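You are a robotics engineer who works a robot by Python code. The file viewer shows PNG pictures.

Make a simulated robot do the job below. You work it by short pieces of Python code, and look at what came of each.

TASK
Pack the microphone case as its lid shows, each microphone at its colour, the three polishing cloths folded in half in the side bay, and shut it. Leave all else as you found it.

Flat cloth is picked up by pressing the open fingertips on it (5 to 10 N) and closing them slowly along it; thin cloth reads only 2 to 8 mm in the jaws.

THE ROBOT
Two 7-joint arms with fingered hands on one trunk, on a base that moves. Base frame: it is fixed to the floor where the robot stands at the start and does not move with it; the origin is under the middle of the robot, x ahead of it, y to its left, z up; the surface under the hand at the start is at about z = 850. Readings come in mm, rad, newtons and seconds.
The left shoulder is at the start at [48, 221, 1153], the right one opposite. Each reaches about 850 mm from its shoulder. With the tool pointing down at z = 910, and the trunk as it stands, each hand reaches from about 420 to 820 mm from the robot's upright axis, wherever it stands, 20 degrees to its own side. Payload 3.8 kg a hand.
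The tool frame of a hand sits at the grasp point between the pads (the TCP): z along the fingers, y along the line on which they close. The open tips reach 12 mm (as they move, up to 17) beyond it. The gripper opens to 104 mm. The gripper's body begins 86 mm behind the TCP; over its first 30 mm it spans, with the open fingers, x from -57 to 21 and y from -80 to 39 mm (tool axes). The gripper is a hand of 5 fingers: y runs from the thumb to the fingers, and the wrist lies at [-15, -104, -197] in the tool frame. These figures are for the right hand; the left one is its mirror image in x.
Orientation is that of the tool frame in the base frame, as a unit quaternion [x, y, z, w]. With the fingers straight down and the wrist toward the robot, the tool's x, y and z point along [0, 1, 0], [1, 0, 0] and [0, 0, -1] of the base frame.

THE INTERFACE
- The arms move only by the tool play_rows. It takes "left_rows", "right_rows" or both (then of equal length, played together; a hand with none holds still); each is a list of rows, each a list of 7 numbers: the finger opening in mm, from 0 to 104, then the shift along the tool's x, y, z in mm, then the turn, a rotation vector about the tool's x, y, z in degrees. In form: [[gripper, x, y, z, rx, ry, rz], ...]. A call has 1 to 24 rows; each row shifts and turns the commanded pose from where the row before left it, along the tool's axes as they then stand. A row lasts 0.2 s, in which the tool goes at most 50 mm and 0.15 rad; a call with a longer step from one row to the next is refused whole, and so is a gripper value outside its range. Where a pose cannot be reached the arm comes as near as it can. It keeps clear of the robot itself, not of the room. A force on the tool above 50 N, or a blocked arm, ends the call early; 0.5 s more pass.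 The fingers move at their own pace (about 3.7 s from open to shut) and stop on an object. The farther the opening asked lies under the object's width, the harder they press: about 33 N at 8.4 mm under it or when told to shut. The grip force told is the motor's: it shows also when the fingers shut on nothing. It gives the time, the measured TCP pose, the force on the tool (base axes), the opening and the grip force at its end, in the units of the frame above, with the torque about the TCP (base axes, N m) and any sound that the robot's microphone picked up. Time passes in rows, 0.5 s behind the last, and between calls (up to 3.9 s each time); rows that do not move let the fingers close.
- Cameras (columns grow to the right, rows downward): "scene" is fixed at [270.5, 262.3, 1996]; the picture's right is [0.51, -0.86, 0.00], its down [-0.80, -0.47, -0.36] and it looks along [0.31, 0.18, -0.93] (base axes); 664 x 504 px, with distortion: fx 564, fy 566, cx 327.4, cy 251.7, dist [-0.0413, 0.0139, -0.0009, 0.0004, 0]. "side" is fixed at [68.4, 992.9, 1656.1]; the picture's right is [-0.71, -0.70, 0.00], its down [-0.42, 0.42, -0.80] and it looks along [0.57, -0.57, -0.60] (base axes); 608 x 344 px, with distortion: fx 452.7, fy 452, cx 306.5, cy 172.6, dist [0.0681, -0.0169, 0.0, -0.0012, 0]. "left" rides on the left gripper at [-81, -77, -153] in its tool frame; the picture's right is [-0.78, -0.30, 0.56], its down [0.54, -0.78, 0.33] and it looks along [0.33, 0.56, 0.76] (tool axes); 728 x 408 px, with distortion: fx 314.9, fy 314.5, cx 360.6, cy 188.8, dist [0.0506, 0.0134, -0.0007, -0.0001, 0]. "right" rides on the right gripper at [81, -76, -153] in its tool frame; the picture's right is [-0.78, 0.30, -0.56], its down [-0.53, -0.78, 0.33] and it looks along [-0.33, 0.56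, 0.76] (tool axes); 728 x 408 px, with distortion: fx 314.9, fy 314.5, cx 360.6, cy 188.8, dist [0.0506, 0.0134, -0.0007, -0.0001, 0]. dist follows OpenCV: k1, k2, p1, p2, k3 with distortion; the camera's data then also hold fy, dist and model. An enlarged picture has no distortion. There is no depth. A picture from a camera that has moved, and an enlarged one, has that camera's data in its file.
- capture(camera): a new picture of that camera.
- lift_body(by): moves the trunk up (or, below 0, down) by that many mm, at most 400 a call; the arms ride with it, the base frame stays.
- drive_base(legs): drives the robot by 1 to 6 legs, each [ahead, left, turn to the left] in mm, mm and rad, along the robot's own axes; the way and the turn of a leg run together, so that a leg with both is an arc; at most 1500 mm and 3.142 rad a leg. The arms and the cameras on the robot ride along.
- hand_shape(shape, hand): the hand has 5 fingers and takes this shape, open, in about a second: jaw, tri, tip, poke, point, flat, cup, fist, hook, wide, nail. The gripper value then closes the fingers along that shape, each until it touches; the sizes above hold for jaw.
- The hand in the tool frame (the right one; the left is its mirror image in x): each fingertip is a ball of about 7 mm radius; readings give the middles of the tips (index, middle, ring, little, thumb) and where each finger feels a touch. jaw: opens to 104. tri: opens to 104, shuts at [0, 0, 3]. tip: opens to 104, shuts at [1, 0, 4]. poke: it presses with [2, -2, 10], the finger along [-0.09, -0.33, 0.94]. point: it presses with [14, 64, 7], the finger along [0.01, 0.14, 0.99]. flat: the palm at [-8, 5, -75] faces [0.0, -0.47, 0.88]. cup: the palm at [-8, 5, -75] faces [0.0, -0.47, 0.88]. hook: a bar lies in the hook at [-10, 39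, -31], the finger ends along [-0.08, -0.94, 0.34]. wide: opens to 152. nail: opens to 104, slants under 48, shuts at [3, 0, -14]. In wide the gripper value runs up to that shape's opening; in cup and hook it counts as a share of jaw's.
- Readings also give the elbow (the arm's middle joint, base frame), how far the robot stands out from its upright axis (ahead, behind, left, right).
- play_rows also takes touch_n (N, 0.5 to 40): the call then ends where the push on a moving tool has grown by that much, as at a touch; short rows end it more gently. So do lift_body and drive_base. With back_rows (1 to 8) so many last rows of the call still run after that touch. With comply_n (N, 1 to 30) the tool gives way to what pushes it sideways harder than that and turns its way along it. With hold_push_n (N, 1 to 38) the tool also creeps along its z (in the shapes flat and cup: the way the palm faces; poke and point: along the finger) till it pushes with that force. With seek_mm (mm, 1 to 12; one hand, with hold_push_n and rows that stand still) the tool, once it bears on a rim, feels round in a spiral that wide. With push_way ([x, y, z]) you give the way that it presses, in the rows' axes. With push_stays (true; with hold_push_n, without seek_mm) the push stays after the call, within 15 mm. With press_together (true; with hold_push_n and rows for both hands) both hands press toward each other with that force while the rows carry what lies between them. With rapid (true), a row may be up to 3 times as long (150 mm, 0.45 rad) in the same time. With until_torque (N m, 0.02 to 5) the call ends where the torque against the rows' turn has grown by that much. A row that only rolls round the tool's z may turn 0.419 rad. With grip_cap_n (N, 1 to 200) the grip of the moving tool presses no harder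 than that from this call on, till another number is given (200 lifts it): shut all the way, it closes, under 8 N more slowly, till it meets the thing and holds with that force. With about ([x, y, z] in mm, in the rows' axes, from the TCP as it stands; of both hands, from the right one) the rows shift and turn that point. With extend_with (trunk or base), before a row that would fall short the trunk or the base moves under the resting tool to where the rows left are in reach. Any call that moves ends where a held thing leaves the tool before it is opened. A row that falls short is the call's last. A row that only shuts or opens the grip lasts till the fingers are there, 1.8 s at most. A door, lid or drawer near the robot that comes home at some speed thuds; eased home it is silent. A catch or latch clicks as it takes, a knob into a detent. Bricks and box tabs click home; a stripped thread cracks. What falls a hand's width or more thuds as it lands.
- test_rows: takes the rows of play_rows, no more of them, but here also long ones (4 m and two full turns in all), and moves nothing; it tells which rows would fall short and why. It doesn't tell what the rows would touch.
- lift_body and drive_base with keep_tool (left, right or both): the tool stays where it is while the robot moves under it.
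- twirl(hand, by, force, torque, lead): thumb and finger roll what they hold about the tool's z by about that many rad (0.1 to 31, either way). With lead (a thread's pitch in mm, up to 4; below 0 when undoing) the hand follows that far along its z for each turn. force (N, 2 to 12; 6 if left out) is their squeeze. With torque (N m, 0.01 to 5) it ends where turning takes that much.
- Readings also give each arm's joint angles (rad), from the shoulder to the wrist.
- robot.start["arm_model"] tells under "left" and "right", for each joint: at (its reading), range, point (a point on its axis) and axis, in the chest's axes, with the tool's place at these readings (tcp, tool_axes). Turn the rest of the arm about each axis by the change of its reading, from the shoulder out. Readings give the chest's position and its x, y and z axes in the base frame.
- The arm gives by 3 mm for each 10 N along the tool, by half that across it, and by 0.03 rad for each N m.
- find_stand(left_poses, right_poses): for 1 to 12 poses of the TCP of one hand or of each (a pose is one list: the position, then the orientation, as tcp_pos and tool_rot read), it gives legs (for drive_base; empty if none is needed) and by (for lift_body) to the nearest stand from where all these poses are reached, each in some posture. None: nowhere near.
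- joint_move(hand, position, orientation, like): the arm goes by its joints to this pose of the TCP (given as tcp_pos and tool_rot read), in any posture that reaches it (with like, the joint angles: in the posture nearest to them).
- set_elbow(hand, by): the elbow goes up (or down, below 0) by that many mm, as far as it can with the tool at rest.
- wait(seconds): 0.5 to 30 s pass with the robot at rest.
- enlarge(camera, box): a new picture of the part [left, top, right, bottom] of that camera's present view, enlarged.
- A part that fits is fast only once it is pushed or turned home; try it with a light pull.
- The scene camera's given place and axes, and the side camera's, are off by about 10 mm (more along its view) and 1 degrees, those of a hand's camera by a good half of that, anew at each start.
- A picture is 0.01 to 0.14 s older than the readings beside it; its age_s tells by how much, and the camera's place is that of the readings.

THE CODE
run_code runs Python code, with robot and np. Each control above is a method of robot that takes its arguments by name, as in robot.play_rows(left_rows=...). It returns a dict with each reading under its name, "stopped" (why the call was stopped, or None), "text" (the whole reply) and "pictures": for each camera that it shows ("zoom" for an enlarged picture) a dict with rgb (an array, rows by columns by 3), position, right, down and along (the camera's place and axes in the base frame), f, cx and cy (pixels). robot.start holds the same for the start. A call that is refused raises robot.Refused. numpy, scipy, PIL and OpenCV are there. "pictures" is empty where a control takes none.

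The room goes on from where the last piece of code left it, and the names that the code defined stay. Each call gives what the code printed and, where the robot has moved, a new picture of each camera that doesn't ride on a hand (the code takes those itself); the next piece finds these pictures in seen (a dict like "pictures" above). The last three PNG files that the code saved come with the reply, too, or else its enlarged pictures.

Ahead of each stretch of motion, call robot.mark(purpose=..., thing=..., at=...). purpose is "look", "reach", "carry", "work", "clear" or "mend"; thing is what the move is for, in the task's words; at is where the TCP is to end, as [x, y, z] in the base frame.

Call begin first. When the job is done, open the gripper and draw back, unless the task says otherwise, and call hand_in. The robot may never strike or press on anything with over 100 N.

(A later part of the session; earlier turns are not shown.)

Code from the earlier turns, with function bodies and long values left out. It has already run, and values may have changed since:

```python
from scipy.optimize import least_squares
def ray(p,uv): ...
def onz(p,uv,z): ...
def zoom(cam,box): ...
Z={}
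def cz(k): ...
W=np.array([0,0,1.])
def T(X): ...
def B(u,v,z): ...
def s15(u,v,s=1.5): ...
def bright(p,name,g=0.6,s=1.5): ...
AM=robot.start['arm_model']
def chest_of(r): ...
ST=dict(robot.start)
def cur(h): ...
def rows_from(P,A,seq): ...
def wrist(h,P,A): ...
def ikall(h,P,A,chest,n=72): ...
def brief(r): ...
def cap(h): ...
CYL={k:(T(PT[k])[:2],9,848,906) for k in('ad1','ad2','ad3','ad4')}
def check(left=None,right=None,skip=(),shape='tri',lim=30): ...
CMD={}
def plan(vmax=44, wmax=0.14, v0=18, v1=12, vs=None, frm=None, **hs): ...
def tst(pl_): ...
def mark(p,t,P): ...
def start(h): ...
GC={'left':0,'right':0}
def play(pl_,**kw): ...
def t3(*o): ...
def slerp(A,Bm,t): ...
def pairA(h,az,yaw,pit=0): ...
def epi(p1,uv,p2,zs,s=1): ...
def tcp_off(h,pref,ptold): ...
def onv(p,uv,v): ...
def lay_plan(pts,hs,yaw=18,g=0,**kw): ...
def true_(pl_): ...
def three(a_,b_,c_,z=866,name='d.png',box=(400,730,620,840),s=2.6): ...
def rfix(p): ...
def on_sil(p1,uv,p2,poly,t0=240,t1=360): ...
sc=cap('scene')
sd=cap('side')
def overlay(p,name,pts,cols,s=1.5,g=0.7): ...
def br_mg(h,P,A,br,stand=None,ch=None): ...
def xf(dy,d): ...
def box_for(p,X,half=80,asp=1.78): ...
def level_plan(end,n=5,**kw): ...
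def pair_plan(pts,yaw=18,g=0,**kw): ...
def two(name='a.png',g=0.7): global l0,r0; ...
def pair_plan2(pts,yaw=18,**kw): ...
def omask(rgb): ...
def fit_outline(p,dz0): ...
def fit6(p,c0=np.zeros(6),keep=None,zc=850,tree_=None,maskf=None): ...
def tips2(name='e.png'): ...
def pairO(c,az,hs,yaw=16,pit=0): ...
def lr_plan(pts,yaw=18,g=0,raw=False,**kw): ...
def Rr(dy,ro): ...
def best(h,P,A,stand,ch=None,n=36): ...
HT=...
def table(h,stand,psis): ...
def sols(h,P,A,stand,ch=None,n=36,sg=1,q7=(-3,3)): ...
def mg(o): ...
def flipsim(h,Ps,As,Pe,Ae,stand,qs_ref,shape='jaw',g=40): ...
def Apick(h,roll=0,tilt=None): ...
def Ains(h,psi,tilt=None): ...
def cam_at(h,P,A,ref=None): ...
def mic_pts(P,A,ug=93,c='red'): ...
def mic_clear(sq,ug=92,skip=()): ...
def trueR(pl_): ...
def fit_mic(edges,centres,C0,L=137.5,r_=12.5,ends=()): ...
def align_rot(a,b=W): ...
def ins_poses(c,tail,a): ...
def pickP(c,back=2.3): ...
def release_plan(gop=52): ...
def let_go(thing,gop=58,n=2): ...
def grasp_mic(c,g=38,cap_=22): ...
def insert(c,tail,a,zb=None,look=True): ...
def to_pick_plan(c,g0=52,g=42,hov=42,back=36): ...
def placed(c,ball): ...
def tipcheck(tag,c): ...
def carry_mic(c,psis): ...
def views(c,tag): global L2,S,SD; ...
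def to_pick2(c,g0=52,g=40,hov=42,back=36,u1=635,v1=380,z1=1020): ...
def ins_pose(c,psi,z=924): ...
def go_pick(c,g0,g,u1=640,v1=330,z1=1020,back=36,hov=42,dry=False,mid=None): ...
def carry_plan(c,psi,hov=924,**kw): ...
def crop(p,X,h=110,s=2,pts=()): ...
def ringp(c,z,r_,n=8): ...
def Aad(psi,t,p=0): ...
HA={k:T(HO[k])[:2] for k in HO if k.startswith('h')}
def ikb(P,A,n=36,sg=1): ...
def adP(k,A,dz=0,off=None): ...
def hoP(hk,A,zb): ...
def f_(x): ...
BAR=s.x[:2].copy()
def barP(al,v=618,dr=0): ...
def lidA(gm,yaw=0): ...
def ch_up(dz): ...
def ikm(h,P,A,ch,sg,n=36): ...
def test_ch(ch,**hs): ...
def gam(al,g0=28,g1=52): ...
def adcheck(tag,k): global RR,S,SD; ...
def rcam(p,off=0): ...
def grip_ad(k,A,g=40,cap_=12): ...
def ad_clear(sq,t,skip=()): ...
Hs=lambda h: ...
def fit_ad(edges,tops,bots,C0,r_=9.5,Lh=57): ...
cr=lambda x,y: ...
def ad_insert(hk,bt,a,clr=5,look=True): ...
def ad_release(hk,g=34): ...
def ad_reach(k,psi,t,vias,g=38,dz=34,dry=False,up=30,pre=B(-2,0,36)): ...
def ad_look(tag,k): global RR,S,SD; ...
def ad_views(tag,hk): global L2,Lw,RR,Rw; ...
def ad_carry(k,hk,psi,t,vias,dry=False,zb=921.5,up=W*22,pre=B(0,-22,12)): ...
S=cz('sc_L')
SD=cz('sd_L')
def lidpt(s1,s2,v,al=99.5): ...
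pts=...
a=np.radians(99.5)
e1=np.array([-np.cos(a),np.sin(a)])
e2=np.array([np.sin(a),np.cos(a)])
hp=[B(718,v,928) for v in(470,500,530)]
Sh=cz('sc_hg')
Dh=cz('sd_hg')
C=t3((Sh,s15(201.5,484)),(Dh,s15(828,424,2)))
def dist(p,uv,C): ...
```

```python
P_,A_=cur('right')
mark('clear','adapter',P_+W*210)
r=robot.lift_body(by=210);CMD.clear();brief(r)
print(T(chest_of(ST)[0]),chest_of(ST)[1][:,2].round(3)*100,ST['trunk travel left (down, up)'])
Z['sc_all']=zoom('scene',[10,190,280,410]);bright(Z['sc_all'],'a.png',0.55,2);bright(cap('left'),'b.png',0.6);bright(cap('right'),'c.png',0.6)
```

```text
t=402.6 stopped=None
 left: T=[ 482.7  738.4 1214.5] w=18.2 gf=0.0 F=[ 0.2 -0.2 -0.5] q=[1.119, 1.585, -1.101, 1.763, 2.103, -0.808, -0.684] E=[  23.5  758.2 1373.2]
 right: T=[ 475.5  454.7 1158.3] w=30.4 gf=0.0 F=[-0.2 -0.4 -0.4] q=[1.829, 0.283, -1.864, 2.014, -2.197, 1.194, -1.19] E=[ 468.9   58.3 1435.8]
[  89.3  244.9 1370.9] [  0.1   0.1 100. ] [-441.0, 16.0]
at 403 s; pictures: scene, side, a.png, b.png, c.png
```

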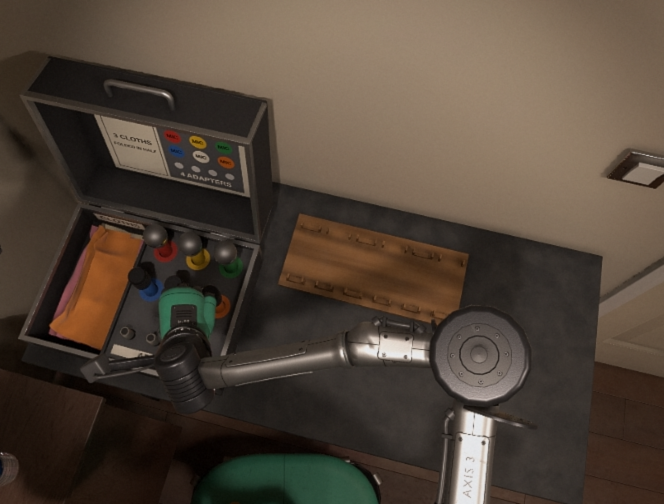

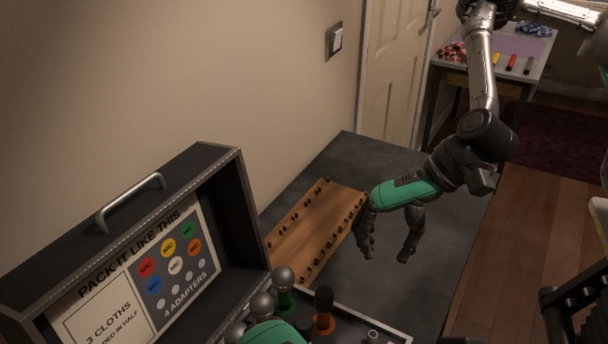

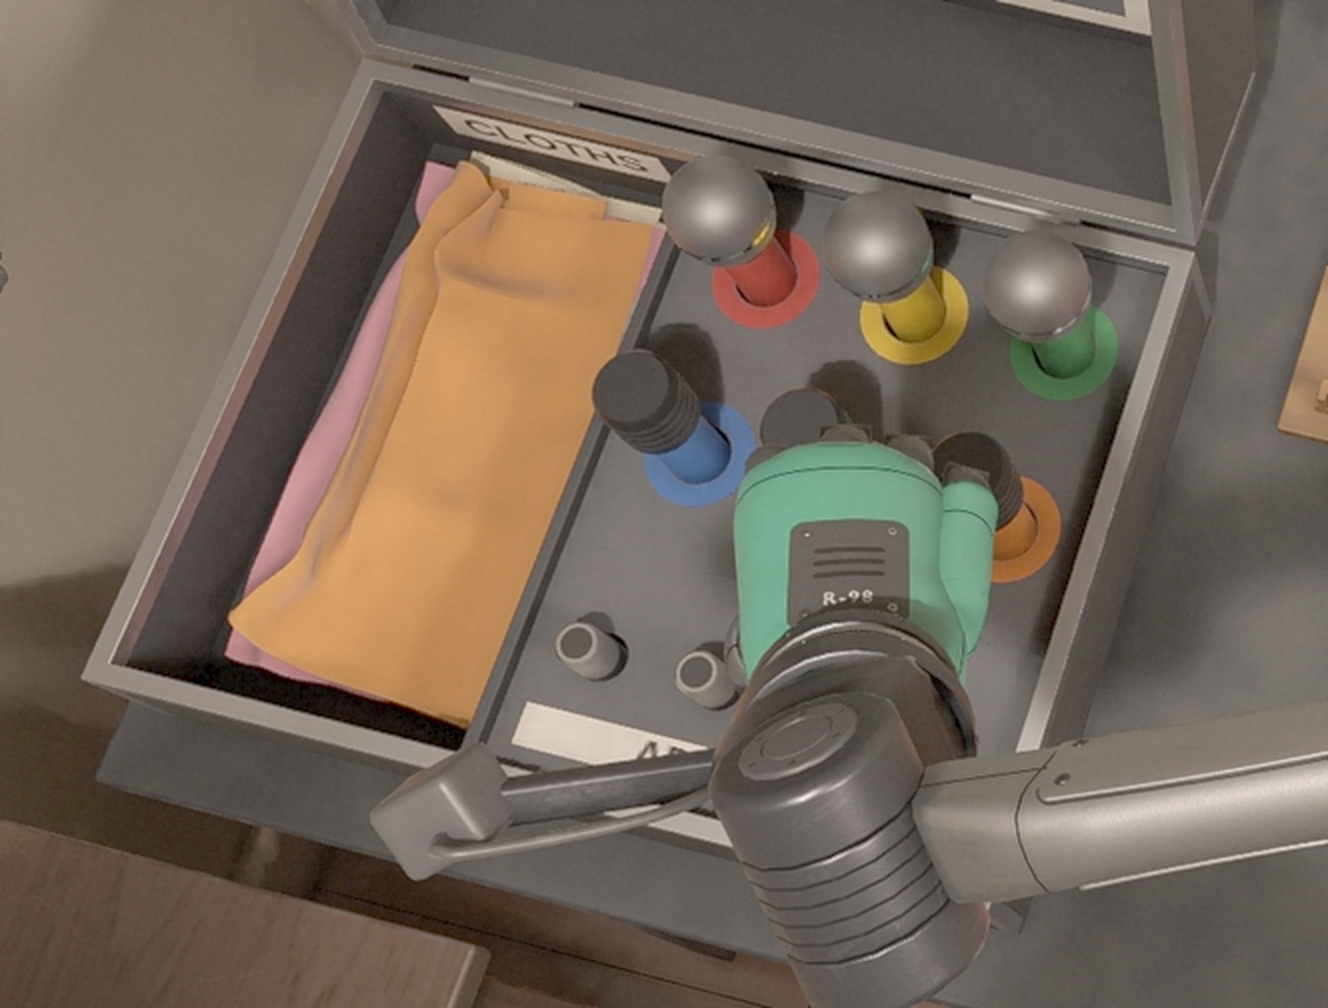

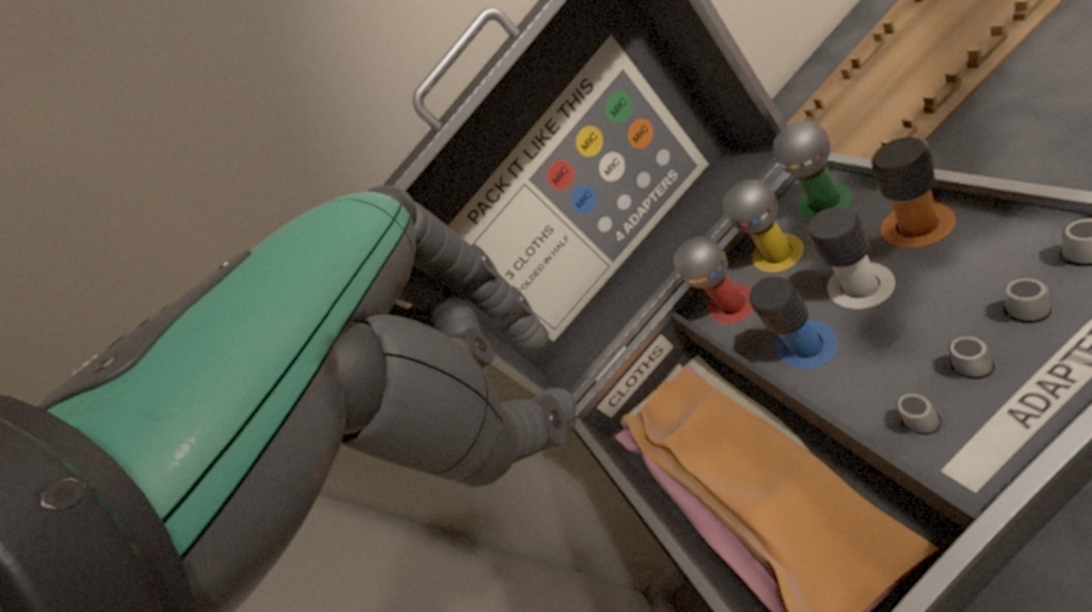

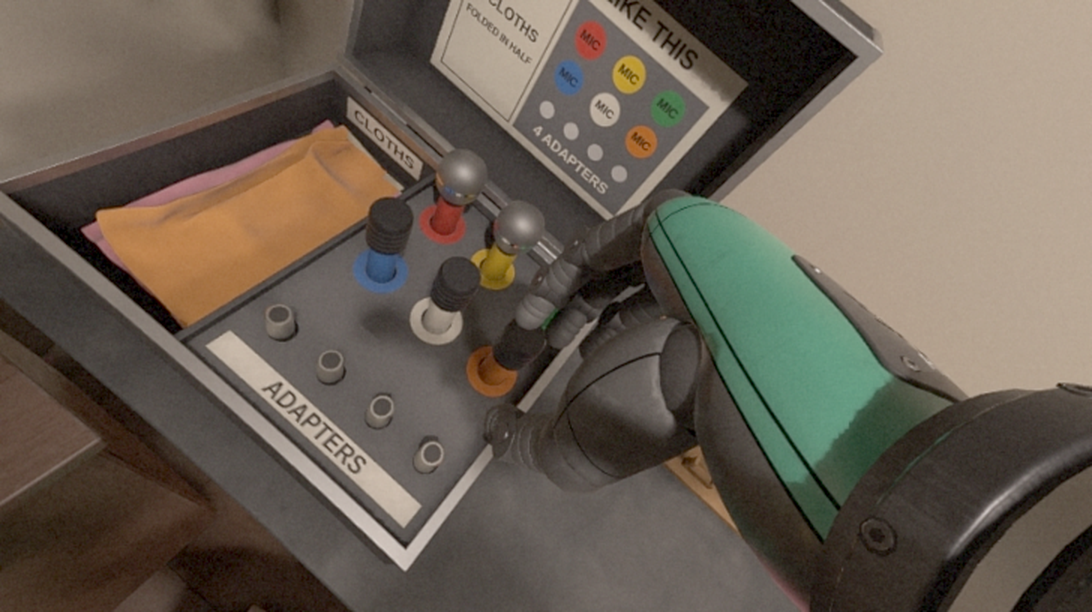

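```python
HU,HZ,AL0=714.,930.5,100.1
a=np.radians(AL0);x=BAR-[HU,HZ];R1,R2=x@[-np.cos(a),np.sin(a)],x@[np.sin(a),np.cos(a)];print(R1,R2)
VH=606
def barP(al,v=VH,dr=0):
    a=np.radians(al);return B(HU-(R1+dr)*np.cos(a)+R2*np.sin(a),v,HZ+(R1+dr)*np.sin(a)+R2*np.cos(a))
G0,G1=22,55
def gam(al): return G0+(G1-G0)*(AL0-al)/AL0
OFFL=B(0,0,-1)
def lidpose(al,back=0): A=lidA(gam(al));return barP(al)+A[:,2]*(1.5-back)+OFFL,A
Pl,Al=cur('left');Pr,Ar=cur('right');Pg,Ag=lidpose(AL0,42)
PRK,ARK=B(500,130,1130),Aad(75,25)
wl=[(62,B(620,680,1295),slerp(Al,Ag,0.5)),(36,Pg+B(-32,10,22),slerp(Al,Ag,0.95)),(30,Pg,Ag)]
wr=[(30,slerp and (Pr*0.5+PRK*0.5),slerp(Ar,ARK,0.5)),(30,Pr*0.06+PRK*0.94,slerp(Ar,ARK,0.94)),(30,PRK,ARK)]
pl=plan(vmax=36,wmax=0.14,v0=10,v1=8,left=wl,right=wr,frm={'left':(104,Pl,Al),'right':start('right')},vs=[36,30,16])
tst(pl);print(check(left=pl['left'],right=pl['right'],shape='jaw',lim=60))
sq=[pl['left'][len(pl['left'])//2],(30,Pg,Ag)]+[(8,)+lidpose(al) for al in np.linspace(AL0,-1,18)]+[(30,)+lidpose(0,45)]
r=robot.test_rows(left_rows=rows_from(Pl,Al,sq),right_rows=rows_from(Pr,Ar,[(30,PRK,ARK)]*len(sq)));print(r['text'][:400])
CHN=chest_of(ST)
for al in(100,80,60,45,30,15,0):
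    P,A=lidpose(al);d_,o=ikm('left',P,A,CHN,-1);print(al,T(P),T(wrist('left',P,A)),round(d_),None if o is None else (round(o[0],2),o[1].round(2).tolist(),T(o[2])))
```

```text
329.4009372373648 39.774787125021454
13 rows: right hand would fall short: row 7, 8, 9, 10, 11, 12 (row 7: joint 4 at its end (1 is at the shoulder); short by 19.0 mm and 0.035 rad; the last pose is in reach with the trunk moved by -300.0 mm; with extend_with the robot looks for a place from which the rows are in reach)
{'l:lid': (41, 12)}
right hand would fall short: row 1, 2, 3, 4, 5, 6, 7, 8, 9, 10, 11, 12, 13, 14, 15, 16, 17, 18, 19, 20, 21 (row 1: joint 4 at its end (1 is at the shoulder); short by 141.0 mm and 0.262 rad; the last pose is in reach with the trunk moved by -300.0 mm; with extend_with the robot looks for a place from which the rows are in reach)
left fingertips at the last pose, as now bent (base frame): [[184.0, 
100 [ 810.9  606.  1245.6] [ 640.1  621.  1389.3] 588 (0.83, [1.42, 0.43, -1.15, 0.86, 1.08, -0.72, 0.18], array([ 314.4,  632.1, 1342. ]))
80 [ 696.7  606.  1259.5] [ 510.5  621.  1382.7] 464 (0.86, [1.44, 0.95, -1.36, 1.65, 0.84, -0.68, 0.73], array([ 201.9,  731.4, 1351. ]))
60 [ 584.6  606.  1233.4] [ 385.5  621.  1334.4] 350 (0.37, [1.17, 1.35, -1.25, 2.14, 0.43, -0.6, 1.11], array([  87.5,  760.7, 1343.5]))
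45 [ 510.2  606.  1189.4] [ 303.1  621.  1272.8] 293 (0.16, [-0.53, 1.41, 0.22, 2.36, -0.08, -0.5, 1.41], array([   4.3,  750.3, 1322.4]))
30 [ 449.7  606.  1127.6] [ 236.2  621.  1192.9] 286 (0.13, [-0.95, 1.15, 0.35, 2.38, -0.85, -0.37, 1.85], array([ -66.6,  712.5, 1284.3]))
15 [ 407.3  606.  1052.2] [ 189.   621.  1098.8] 333 (0.3, [-0.67, -0.0, 0.39, 2.21, 1.7, -0.57, -1.47], array([ -84.7,  439.7, 1124.8]))
0 [385.8 606.  968.4] [164.3 621.  996.1] 415 (0.47, [-0.68, 0.08, 0.31, 1.88, 2.38, -0.64, -2.19], array([ -91.2,  460.1, 1127.4]))
at 403 s; pictures: scene, side
```

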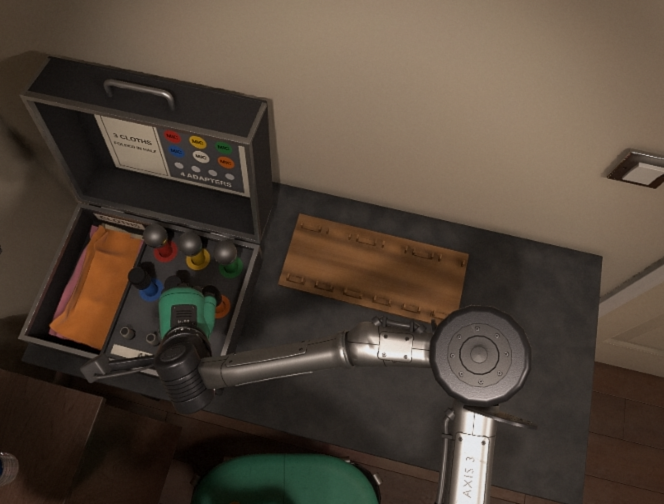

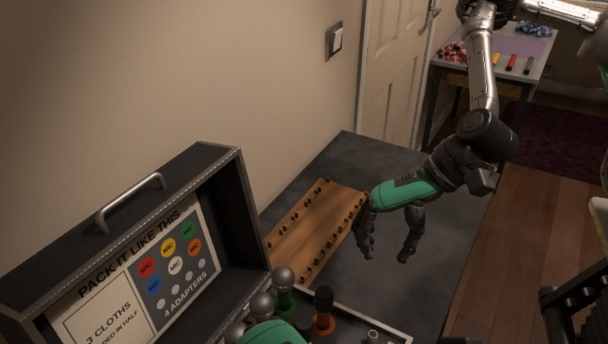

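```python
rg=np.array(AM['left']['range'])
def dp_chain(poses,ch,q0=None,n=48):
    Ls=[]
    for P,A in poses:
        d_,o=ikall('left',P,A,ch,n);o=[x for x in o if x[0]>0.08 and x[2][1]*0+T(x[2])[1]>500]
        if not o: return None
        Ls.append(o)
    cost=np.array([0 if q0 is None else np.sum((x[1]-q0)**2)*0.3 for x in Ls[0]]);bk=[]
    for a_,b_ in zip(Ls[:-1],Ls[1:]):
        Qa=np.array([x[1] for x in a_]);Qb=np.array([x[1] for x in b_]);D=((Qa[:,None]-Qb[None])**2).sum(2)+cost[:,None]
        bk.append(D.argmin(0));cost=D.min(0)+0.01/np.array([x[0] for x in b_])
    i=cost.argmin();out=[Ls[-1][i]]
    for b_,L_ in zip(bk[::-1],Ls[-2::-1]): i=b_[i];out.append(L_[i])
    return out[::-1]
als=np.linspace(100,0,15);qL=np.array(ST['left_joint angles'])
for st in((120.4,251.9,14.5),(90,244,14.5)):
 ch=(CHN[0]+B(st[0]-120.4,st[1]-251.9,0),CHN[1])
 for vh,g0,g1,yw in((606,22,55,0),(620,26,55,0),(620,26,55,12),(620,26,55,-12),(620,26,65,0),(620,26,48,0)):
    ps=[(barP(al,vh),lidA(g0+(g1-g0)*(100-al)/100,yw)) for al in als];c_=dp_chain(ps,ch,qL)
    if c_ is None: print(st,vh,g0,g1,yw,'none');continue
    Q=np.array([x[1] for x in c_]);print(st,vh,g0,g1,yw,'margin',round(min(x[0] for x in c_),2),'maxstep',np.abs(np.diff(Q,axis=0)).max(0).round(2).tolist(),'min|q6|',np.abs(Q[:,5]).min().round(2),'end',Q[-1].round(1).tolist(),T(c_[-1][2]))
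```

```text
(120.4, 251.9, 14.5) 606 22 55 0 margin 0.11 maxstep [0.22, 0.3, 0.2, 0.35, 0.52, 0.42, 0.45] min|q6| 0.04 end [-0.7, 0.9, -0.2, 1.9, 0.9, 0.7, -0.3] [ -80.1  665.7 1215.5]
(120.4, 251.9, 14.5) 620 26 55 0 margin 0.14 maxstep [0.25, 0.08, 0.22, 0.32, 0.46, 0.21, 0.38] min|q6| 0.04 end [-0.8, 0.5, 0.1, 1.9, 0.0, 0.5, 0.4] [-112.4  559.  1161.5]
(120.4, 251.9, 14.5) 620 26 55 12 none
(120.4, 251.9, 14.5) 620 26 55 -12 margin 0.19 maxstep [0.33, 0.18, 0.21, 0.37, 0.31, 0.19, 0.23] min|q6| 0.05 end [-0.7, 0.8, -0.1, 1.8, 0.4, 0.7, 0.4] [ -83.3  653.3 1203.9]
(120.4, 251.9, 14.5) 620 26 65 0 margin 0.18 maxstep [0.33, 0.18, 0.22, 0.33, 0.41, 0.21, 0.27] min|q6| 0.04 end [-0.6, 0.2, 0.2, 1.7, -0.3, 0.8, 0.6] [ -88.4  502.9 1127.8]
(120.4, 251.9, 14.5) 620 26 48 0 margin 0.13 maxstep [0.26, 0.14, 0.18, 0.31, 0.16, 0.2, 0.12] min|q6| 0.07 end [-0.8, 0.6, 0.1, 2.0, 0.1, 0.3, 0.3] [-118.   583.9 1179.5]
(90, 244, 14.5) 606 22 55 0 margin 0.2 maxstep [0.23, 0.24, 0.18, 0.57, 0.21, 0.24, 0.27] min|q6| 0.07 end [-0.6, 0.8, -0.1, 1.8, 0.7, 0.6, -0.1] [-109.5  627.4 1182.5]
(90, 244, 14.5) 620 26 55 0 margin 0.23 maxstep [0.22, 0.31, 0.24, 0.48, 0.42, 0.42, 0.43] min|q6| 0.1 end [-0.6, 1.0, -0.3, 1.8, 1.0, 0.7, -0.3] [ -87.3  668.9 1209.1]
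(90, 244, 14.5) 620 26 55 12 margin 0.16 maxstep [0.36, 0.18, 0.19, 0.41, 0.32, 0.14, 0.28] min|q6| 0.65 end [-0.5, 1.0, -0.5, 1.9, -1.8, -0.9, 2.4] [ -70.9  679.8 1211.3]
(90, 244, 14.5) 620 26 55 -12 none
(90, 244, 14.5) 620 26 65 0 margin 0.26 maxstep [0.23, 0.22, 0.18, 0.49, 0.24, 0.36, 0.2] min|q6| 0.02 end [-0.5, 0.8, -0.3, 1.7, 0.7, 0.9, -0.1] [ -87.2  636.9 1174.7]
(90, 244, 14.5) 620 26 48 0 margin 0.22 maxstep [0.2, 0.2, 0.2, 0.47, 0.3, 0.32, 0.22] min|q6| 0.04 end [-0.7, 1.0, -0.2, 1.9, 1.1, 0.5, -0.4] [ -96.1  670.1 1218.1]
at 403 s; pictures: none, as the robot has not moved
```

```python
VH=614;G0,G1=25,57;YW_=-8
def lidpose(al,back=0): A=lidA(gam(al),YW_);return barP(al,VH)+A[:,2]*(1.5-back)+OFFL,A
Pg,Ag=lidpose(AL0,34);PRK,ARK=B(590,240,1075),Aad(85,20)
def reach_plan(g0):
    Pl,Al=cur('left');Pr,Ar=cur('right')
    wl=[(62,B(620,685,1295),slerp(Al,Ag,0.5)),(36,Pg+B(-32,10,24),slerp(Al,Ag,0.95)),(30,Pg,Ag)]
    wr=[(30,Pr*0.5+PRK*0.5+B(10,0,10),slerp(Ar,ARK,0.5)),(30,Pr*0.06+PRK*0.94,slerp(Ar,ARK,0.94)),(30,PRK,ARK)]
    return plan(vmax=32,wmax=0.14,v0=10,v1=8,left=wl,right=wr,frm={'left':(g0,Pl,Al),'right':start('right')},vs=[32,28,15])
pl=reach_plan(104);ok=tst(pl);k=check(left=pl['left'],right=pl['right'],shape='jaw',lim=60);print(k)
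if ok and min([v[0] for v in k.values()]+[99])>15:
    mark('reach','lid handle',lidpose(AL0)[0])
    r=robot.hand_shape(shape='jaw',hand='left');brief(r);GC['left']=min(104,r['left_width'])
    pl=reach_plan(GC['left']);pl['left']=[(30,P,A) for g,P,A in pl['left']]
    r=play(pl)
    P_,A_=cur('left');ft=[P_+A_@np.array(x)-OFFL for x in ST['left_fingertips']]+[barP(AL0,v) for v in(580,614,650)];cl=['cyan']*5+['red']*3
    Z['sc_l1']=zoom('scene',box_for(sc,barP(AL0,614)+B(-10,0,15),42,1.32));Z['sd_l1']=zoom('side',box_for(sd,barP(AL0,614)+B(-10,0,15),40,1.76));Z['l0_l1']=cap('left')
    S=cz('sc_l1');SD=cz('sd_l1');overlay(S,'a.png',ft,cl,g=0.6);overlay(SD,'b.png',ft,cl,s=2,g=0.6);bright(Z['l0_l1'],'c.png',0.6)
```

```text
14 rows: every row is in reach
{'l:lid': (32, 13)}
t=403.5 stopped=None
 left: T=[ 482.9  738.6 1215.3] w=95.0 gf=0.0 F=[ 0.4 -0.  -0.3] q=[1.121, 1.583, -1.1, 1.761, 2.103, -0.81, -0.684] E=[  24.4  758.  1373. ]
 right: T=[ 475.1  454.4 1159.4] w=30.4 gf=0.0 F=[-0.3 -0.4 -0.3] q=[1.831, 0.284, -1.862, 2.014, -2.196, 1.196, -1.19] E=[ 468.9   58.3 1435.8]
t=406.8 stopped=None
 left: T=[ 798.1  619.6 1276.9] w=28.9 gf=0.2 F=[ 0.  -0.2 -0.5] q=[1.435, 0.529, -1.133, 0.913, 1.321, -0.693, 0.059] E=[ 296.8  655.9 1348.2]
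 right: T=[ 590.9  239.  1076.3] w=28.9 gf=0.1 F=[-0.4 -0.5 -0.3] q=[1.721, 0.967, -2.105, 2.176, -2.539, 0.998, -1.082] E=[ 420.2 -131.3 1383.9]
  err left [0.7 1.1 0.9] 0.3
  err right [ 0.9 -1.   1.3] 0.3
["left joints allow a turn about the tool's z of: [0.349, -1.396]", "right joints allow a turn about the tool's z of: [4.887, -1.396]"]
at 407 s; pictures: scene, side, a.png, b.png, c.png
```

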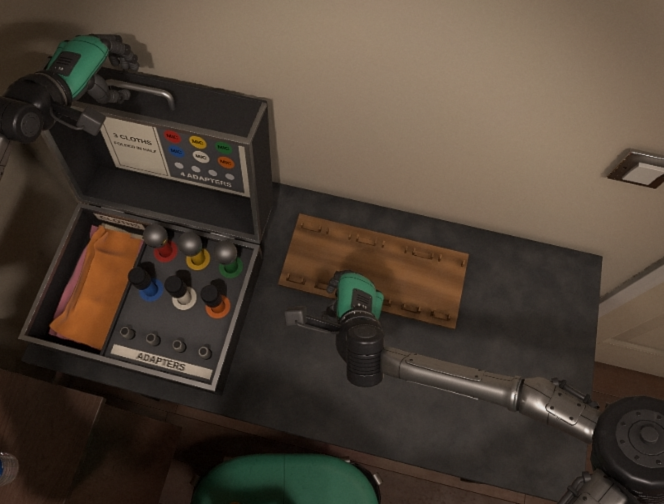

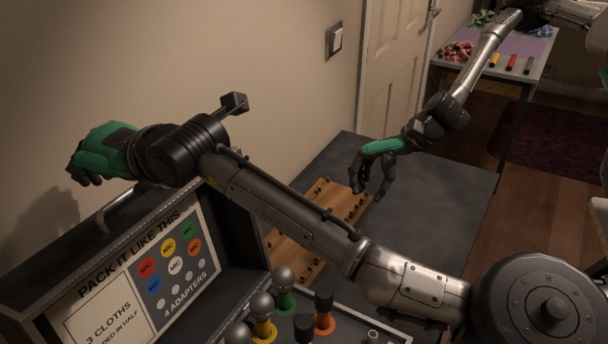

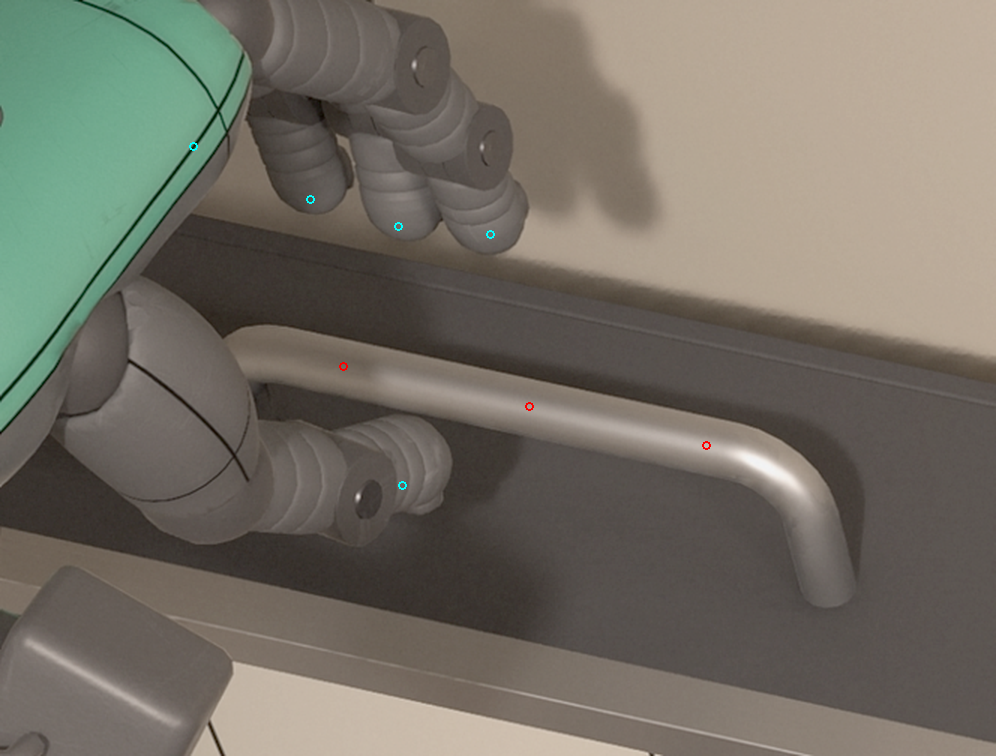

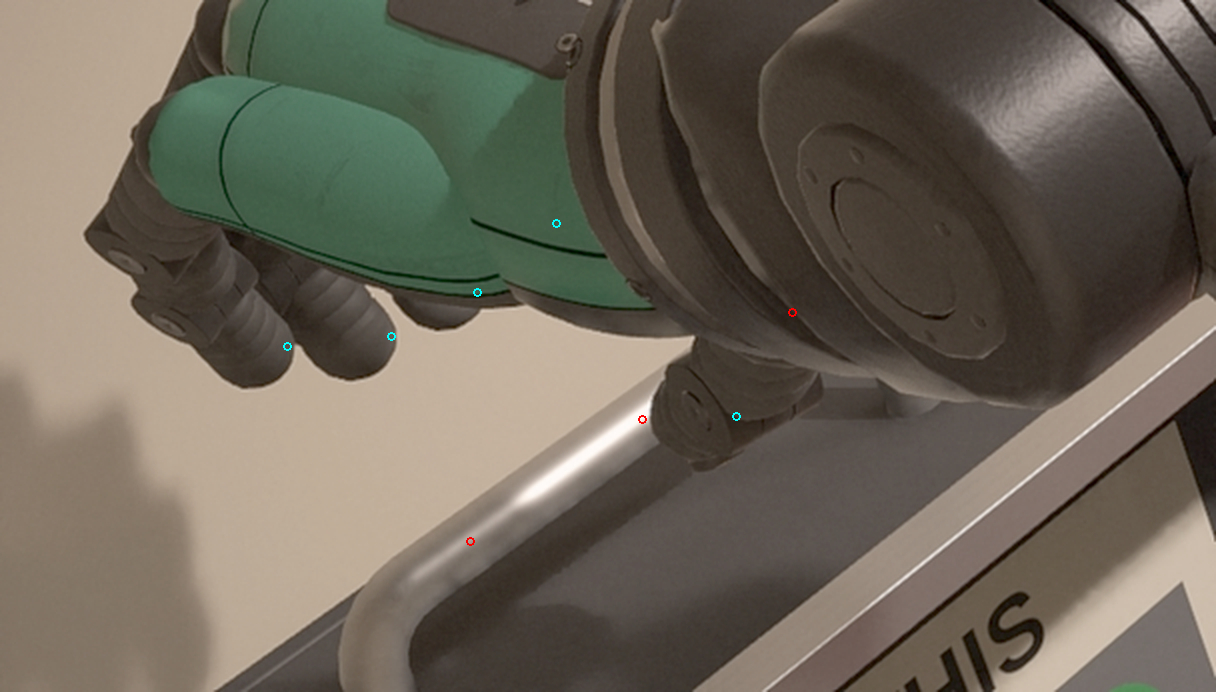

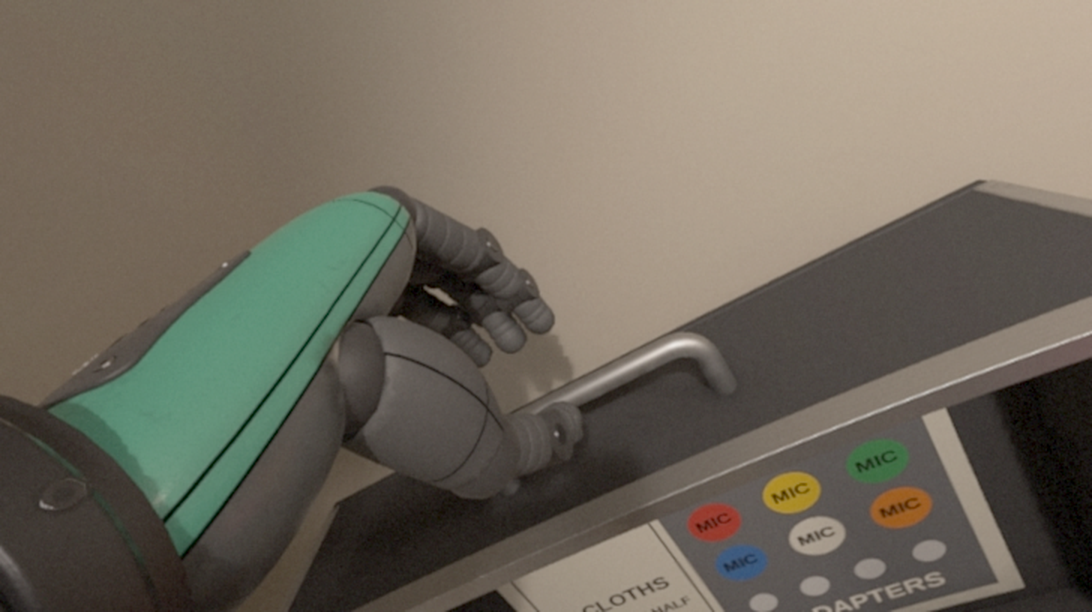

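```python
P_,A_=cur('left');ftt=[P_+A_@np.array(x) for x in ST['left_fingertips']]
ob=[(S,s15(489,215),0),(S,s15(402,202),1),(S,s15(311,177),2),(S,s15(408,460),4),(SD,s15(250,343,2),3),(SD,s15(351,335,2),2),(SD,s15(440,285,2),1),(SD,s15(700,418,2),4)]
s=least_squares(lambda x:np.concatenate([np.cross(ftt[i]-x-ray(p,uv)[0],ray(p,uv)[1]) for p,uv,i in ob]),np.zeros(3));print(T(s.x),np.abs(s.fun).max().round(1))
OFFL=s.x.copy()
sq=[(28,)+lidpose(AL0)]+[(8,)+lidpose(al) for al in np.linspace(AL0,-1,22)[1:]]+[(30,)+lidpose(0,45)]
r=robot.test_rows(left_rows=rows_from(P_,A_,sq));print(r['text'][:300])
print(check(left=[(28,sq[0][1]-OFFL,sq[0][2])],shape='jaw',lim=60))
print(ST['left_fingertips'])
```

```text
[-5.6 -2.2 -0.5] 1.1
every row is in reach
left fingertips at the last pose, as now bent (base frame): [[177.0, 685.0, 1010.0], [175.0, 702.0, 1009.0], [169.0, 718.0, 1010.0], [158.0, 733.0, 1018.0], [152.0, 685.0, 973.0]]
{'l:lid': (6, 0)}
[[-6.3, 22.5, 4.7], [11.4, 21.0, 4.1], [27.1, 22.1, 0.5], [42.9, 25.3, -11.6], [0.3, -23.1, 3.4]]
at 407 s; pictures: scene, side
```

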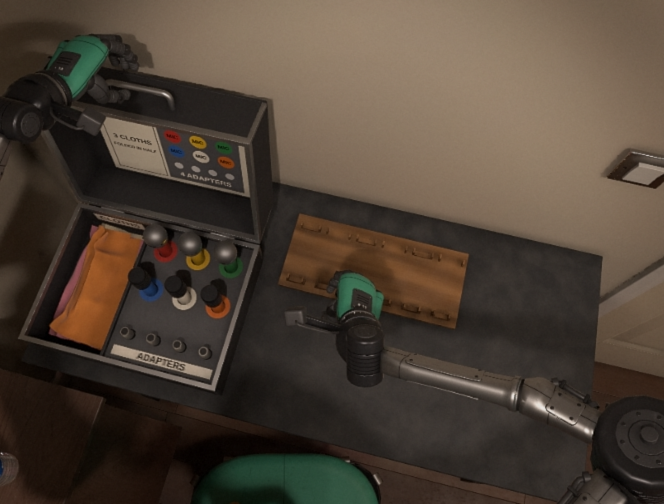

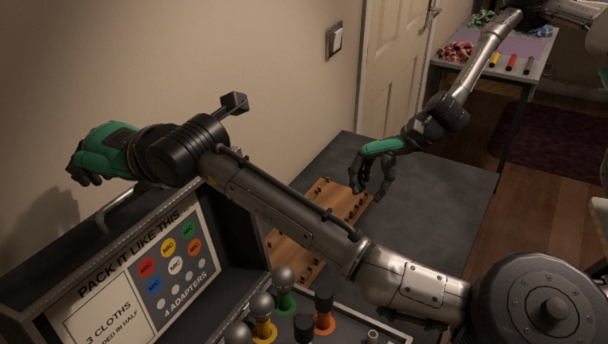

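```python
def lidpose(al,back=0): A=lidA(gam(al),YW_);return barP(al,VH)+A[:,2]*(2.5-back)+OFFL,A
Pg,Ag=lidpose(AL0);P1_,_=lidpose(AL0,22)
pl=plan(vmax=13,v0=8,v1=5,left=[(28,P1_,Ag),(25,Pg,Ag)])
mark('reach','lid handle',Pg);r=play(pl)
if not r['stopped'] and np.linalg.norm(r['left_wrist_force'])<4:
    r=robot.play_rows(left_rows=[[0,0,0,0,0,0,0]]*2,grip_cap_n=14);GC['left']=0;brief(r);print(r['left_fingertips'],r.get('left_touch'))
Z['sc_l2']=zoom('scene',box_for(sc,barP(AL0,614)+B(-10,0,15),42,1.32));bright(Z['sc_l2'],'a.png',0.6);bright(zoom('left',[280,170,520,330]),'b.png',0.6)
```

```text
t=408.1 stopped=None
 left: T=[ 806.6  610.8 1245.4] w=25.5 gf=0.0 F=[ 0.2 -0.1 -0.7] q=[1.389, 0.492, -1.136, 0.876, 1.304, -0.635, 0.051] E=[ 302.6  647.  1335.1]
 right: T=[ 590.6  239.2 1076.6] w=28.9 gf=0.0 F=[-0.6 -0.4 -0.2] q=[1.721, 0.967, -2.105, 2.176, -2.538, 0.998, -1.082] E=[ 421.2 -130.7 1384. ]
  err left [ 0.2 -0.7  0.4] 0.3
["left joints allow a turn about the tool's z of: [0.0, -1.396]"]
t=409.9 stopped=None
 left: T=[ 807.7  611.2 1243.6] w=1.1 gf=13.6 F=[ 3.  -0.4 -0.5] q=[1.389, 0.49, -1.136, 0.871, 1.306, -0.635, 0.042] E=[ 302.3  646.  1335. ]
 right: T=[ 591.   239.1 1076.7] w=28.9 gf=0.0 F=[-0.6 -0.2 -0.2] q=[1.723, 0.969, -2.105, 2.178, -2.538, 1.0, -1.082] E=[ 419.9 -131.2 1385.2]
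[[-5.7, 5.6, 3.9], [11.7, 4.0, 3.1], [27.4, 4.1, 0.2], [43.5, 9.0, -11.5], [0.1, -9.1, 1.8]] [[-5.6, 3.1, -1.2], [9.6, 1.3, -3.0], [27.1, 2.5, -5.3], [43.6, 4.1, -11.6], [-0.5, -6.6, -3.2]]
at 410 s; pictures: scene, side, a.png, b.png
```

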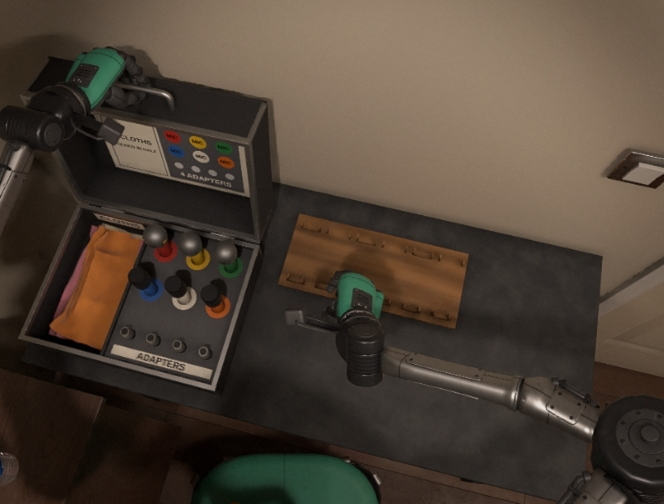

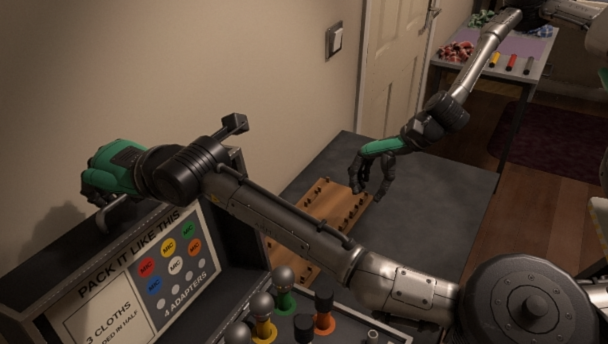

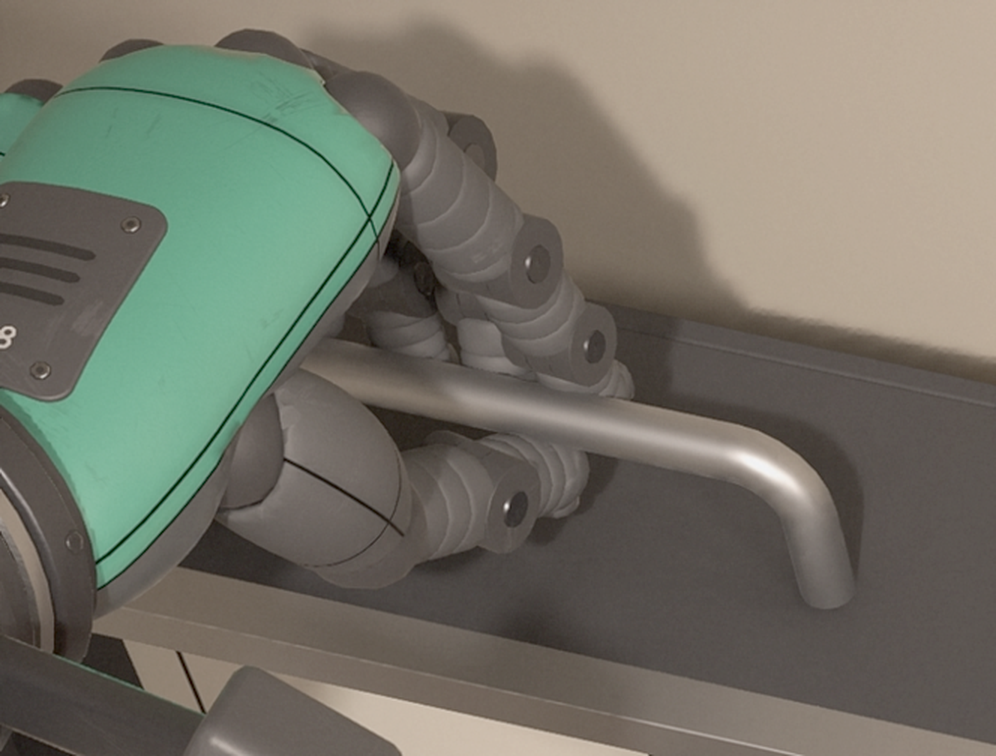

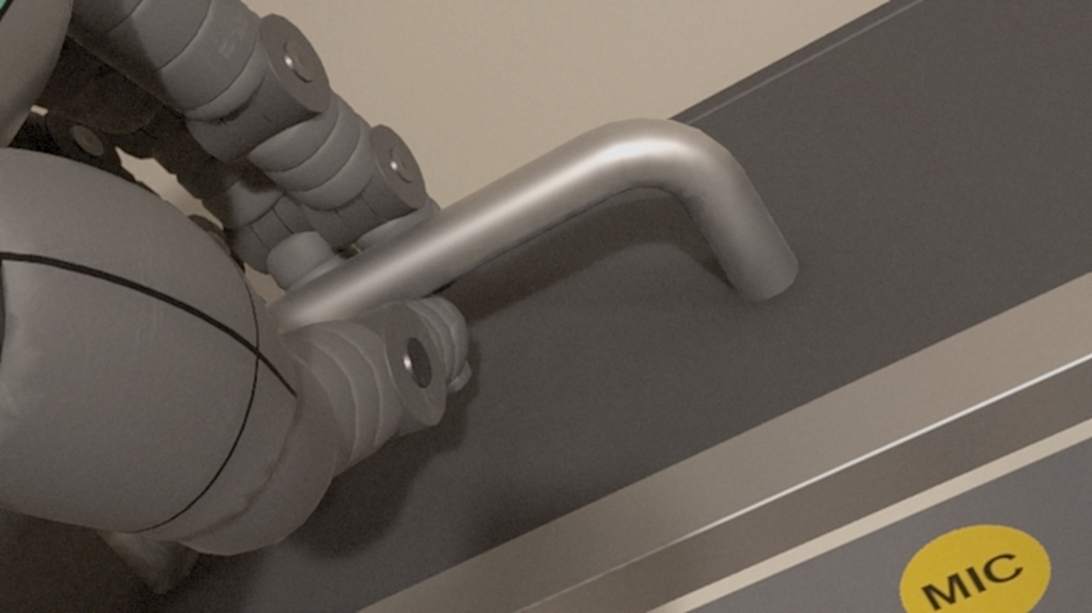

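```python
P_,A_=cur('left');BTL=A_.T@(barP(AL0,VH)+OFFL-P_);print(BTL)
def lidpose(al,back=0,dr=0): A=lidA(gam(al),YW_);return barP(al,VH,dr)-A@BTL-A[:,2]*back+OFFL,A
mark('work','case lid',lidpose(0)[0])
r=play({'left':[(0,)+lidpose(al) for al in(99.4,98.5,97.6,96.7,95.8,95)]},touch_n=14)
print(r['left_wrist_torque'],r.get('left_touch'))
def case_pic(tag):
    Z['sc_'+tag]=zoom('scene',[10,190,280,410]);S=cz('sc_'+tag)
    overlay(S,'a.png',[B(*HA[h],943) for h in HA]+[B(413.5,818.5,927),B(415,417,927),B(713.6,419.4,927)],['cyan']*7,s=2,g=0.55)
case_pic('l3')
```

```text
[ 0.1 -0.6 -4.4]
t=411.8 stopped=None
 left: T=[ 778.4  610.4 1250.5] w=0.4 gf=13.6 F=[ 2.5 -1.4 -4.8] q=[1.37, 0.644, -1.183, 1.117, 1.244, -0.621, 0.208] E=[ 273.2  679.4 1332. ]
 right: T=[ 591.2  238.9 1076.6] w=28.9 gf=0.1 F=[-0.4 -0.5 -0.3] q=[1.721, 0.969, -2.105, 2.178, -2.538, 1.0, -1.082] E=[ 419.9 -131.2 1385.2]
  err left [-0.8 -0.7 -0.5] 0.3
["left joints allow a turn about the tool's z of: [0.698, -1.745]"]
[0.07, -0.07, -0.1] [[-6.3, 2.7, -1.6], [9.8, 0.9, -2.8], [26.9, 2.2, -5.8], [43.1, 3.4, -11.9], [-0.6, -5.9, -3.7]]
at 412 s; pictures: scene, side, a.png
```

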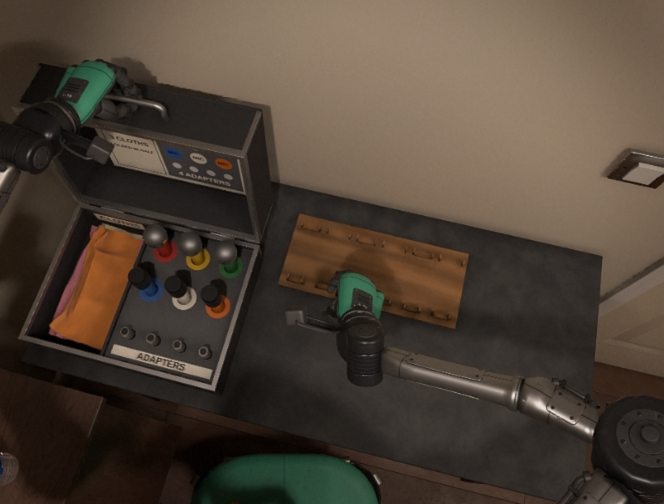

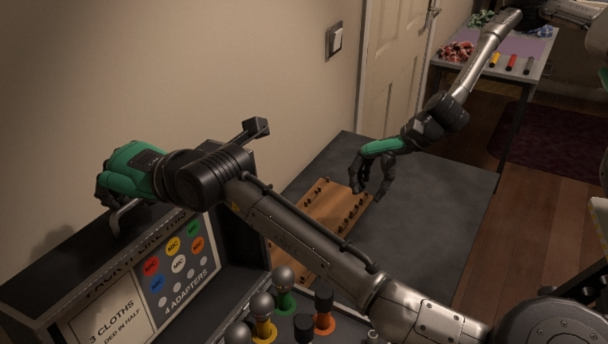

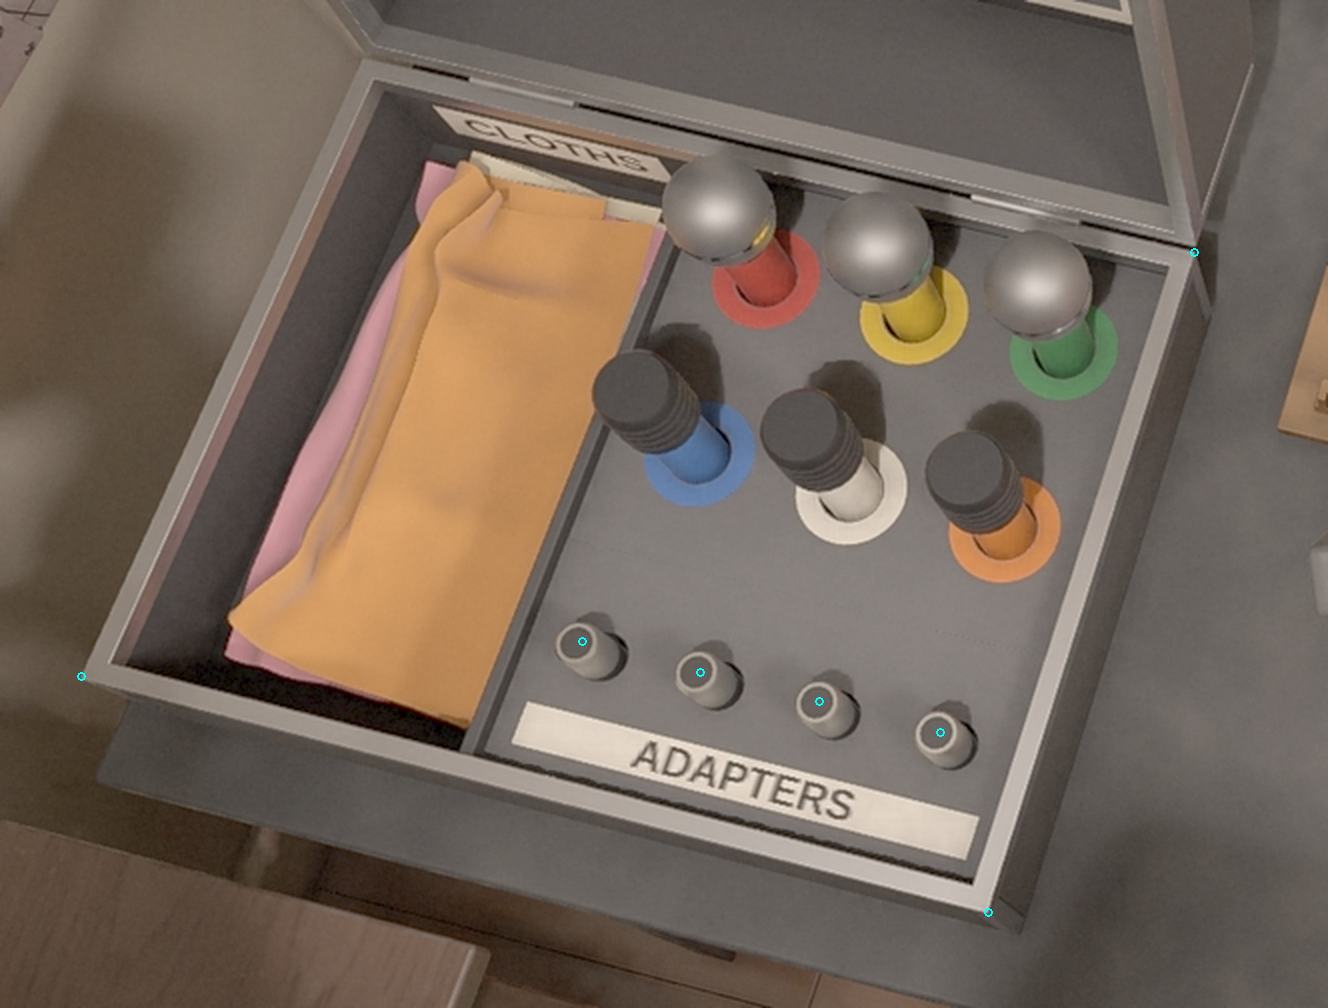

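```python
n=24;s_=np.arange(1,n+1)/n;w=np.minimum(1,np.minimum(np.sqrt(0.12+7*(s_-0.5/n)),np.sqrt(0.08+4*(1-s_+0.5/n))));s_=np.cumsum(w)/w.sum()
als=95-(95-9)*s_;print(als.round(1))
sq=[(0,)+lidpose(al,dr=-1.5-1.5*min(1,x*2)) for al,x in zip(als,s_)]
if tst({'left':sq}):
    r=play({'left':sq});print(r['left_wrist_torque'],r['left_fingertips'],r.get('left_touch'))
    bright(cap('left'),'b.png',0.6);case_pic('l4')
```

```text
[92.9 90.  86.3 82.3 78.3 74.4 70.4 66.4 62.4 58.4 54.4 50.5 46.5 42.5 38.5 34.5 30.5 26.6 22.6 18.9 15.7 12.9 10.6  9. ]
24 rows: every row is in reach
t=417.0 stopped=None
 left: T=[ 397.6  610.7 1019.6] w=0.0 gf=14.1 F=[ 2.6 -1.8 -4.2] q=[0.323, 1.478, -1.45, 1.99, -1.738, -1.035, 2.847] E=[  19.6  753.1 1318.9]
 right: T=[ 590.6  238.6 1076.8] w=28.9 gf=0.0 F=[-0.5 -0.6 -0.3] q=[1.723, 0.969, -2.105, 2.178, -2.538, 1.0, -1.082] E=[ 420.  -131.4 1384. ]
  err left [ 1.5 -0.4  1.4] 0.5
["left joints allow a turn about the tool's z of: [1.222, -3.665]"]
[0.08, -0.18, -0.17] [[-6.8, 2.7, 4.6], [10.6, 1.3, 2.1], [26.9, 1.0, -1.1], [42.1, 6.7, -11.6], [-0.9, -8.4, 1.8]] [[-6.9, 2.5, -5.9], None, None, [44.7, 1.6, -14.1], [0.4, -6.4, -7.0]]
at 417 s; pictures: scene, side, b.png, a.png
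```

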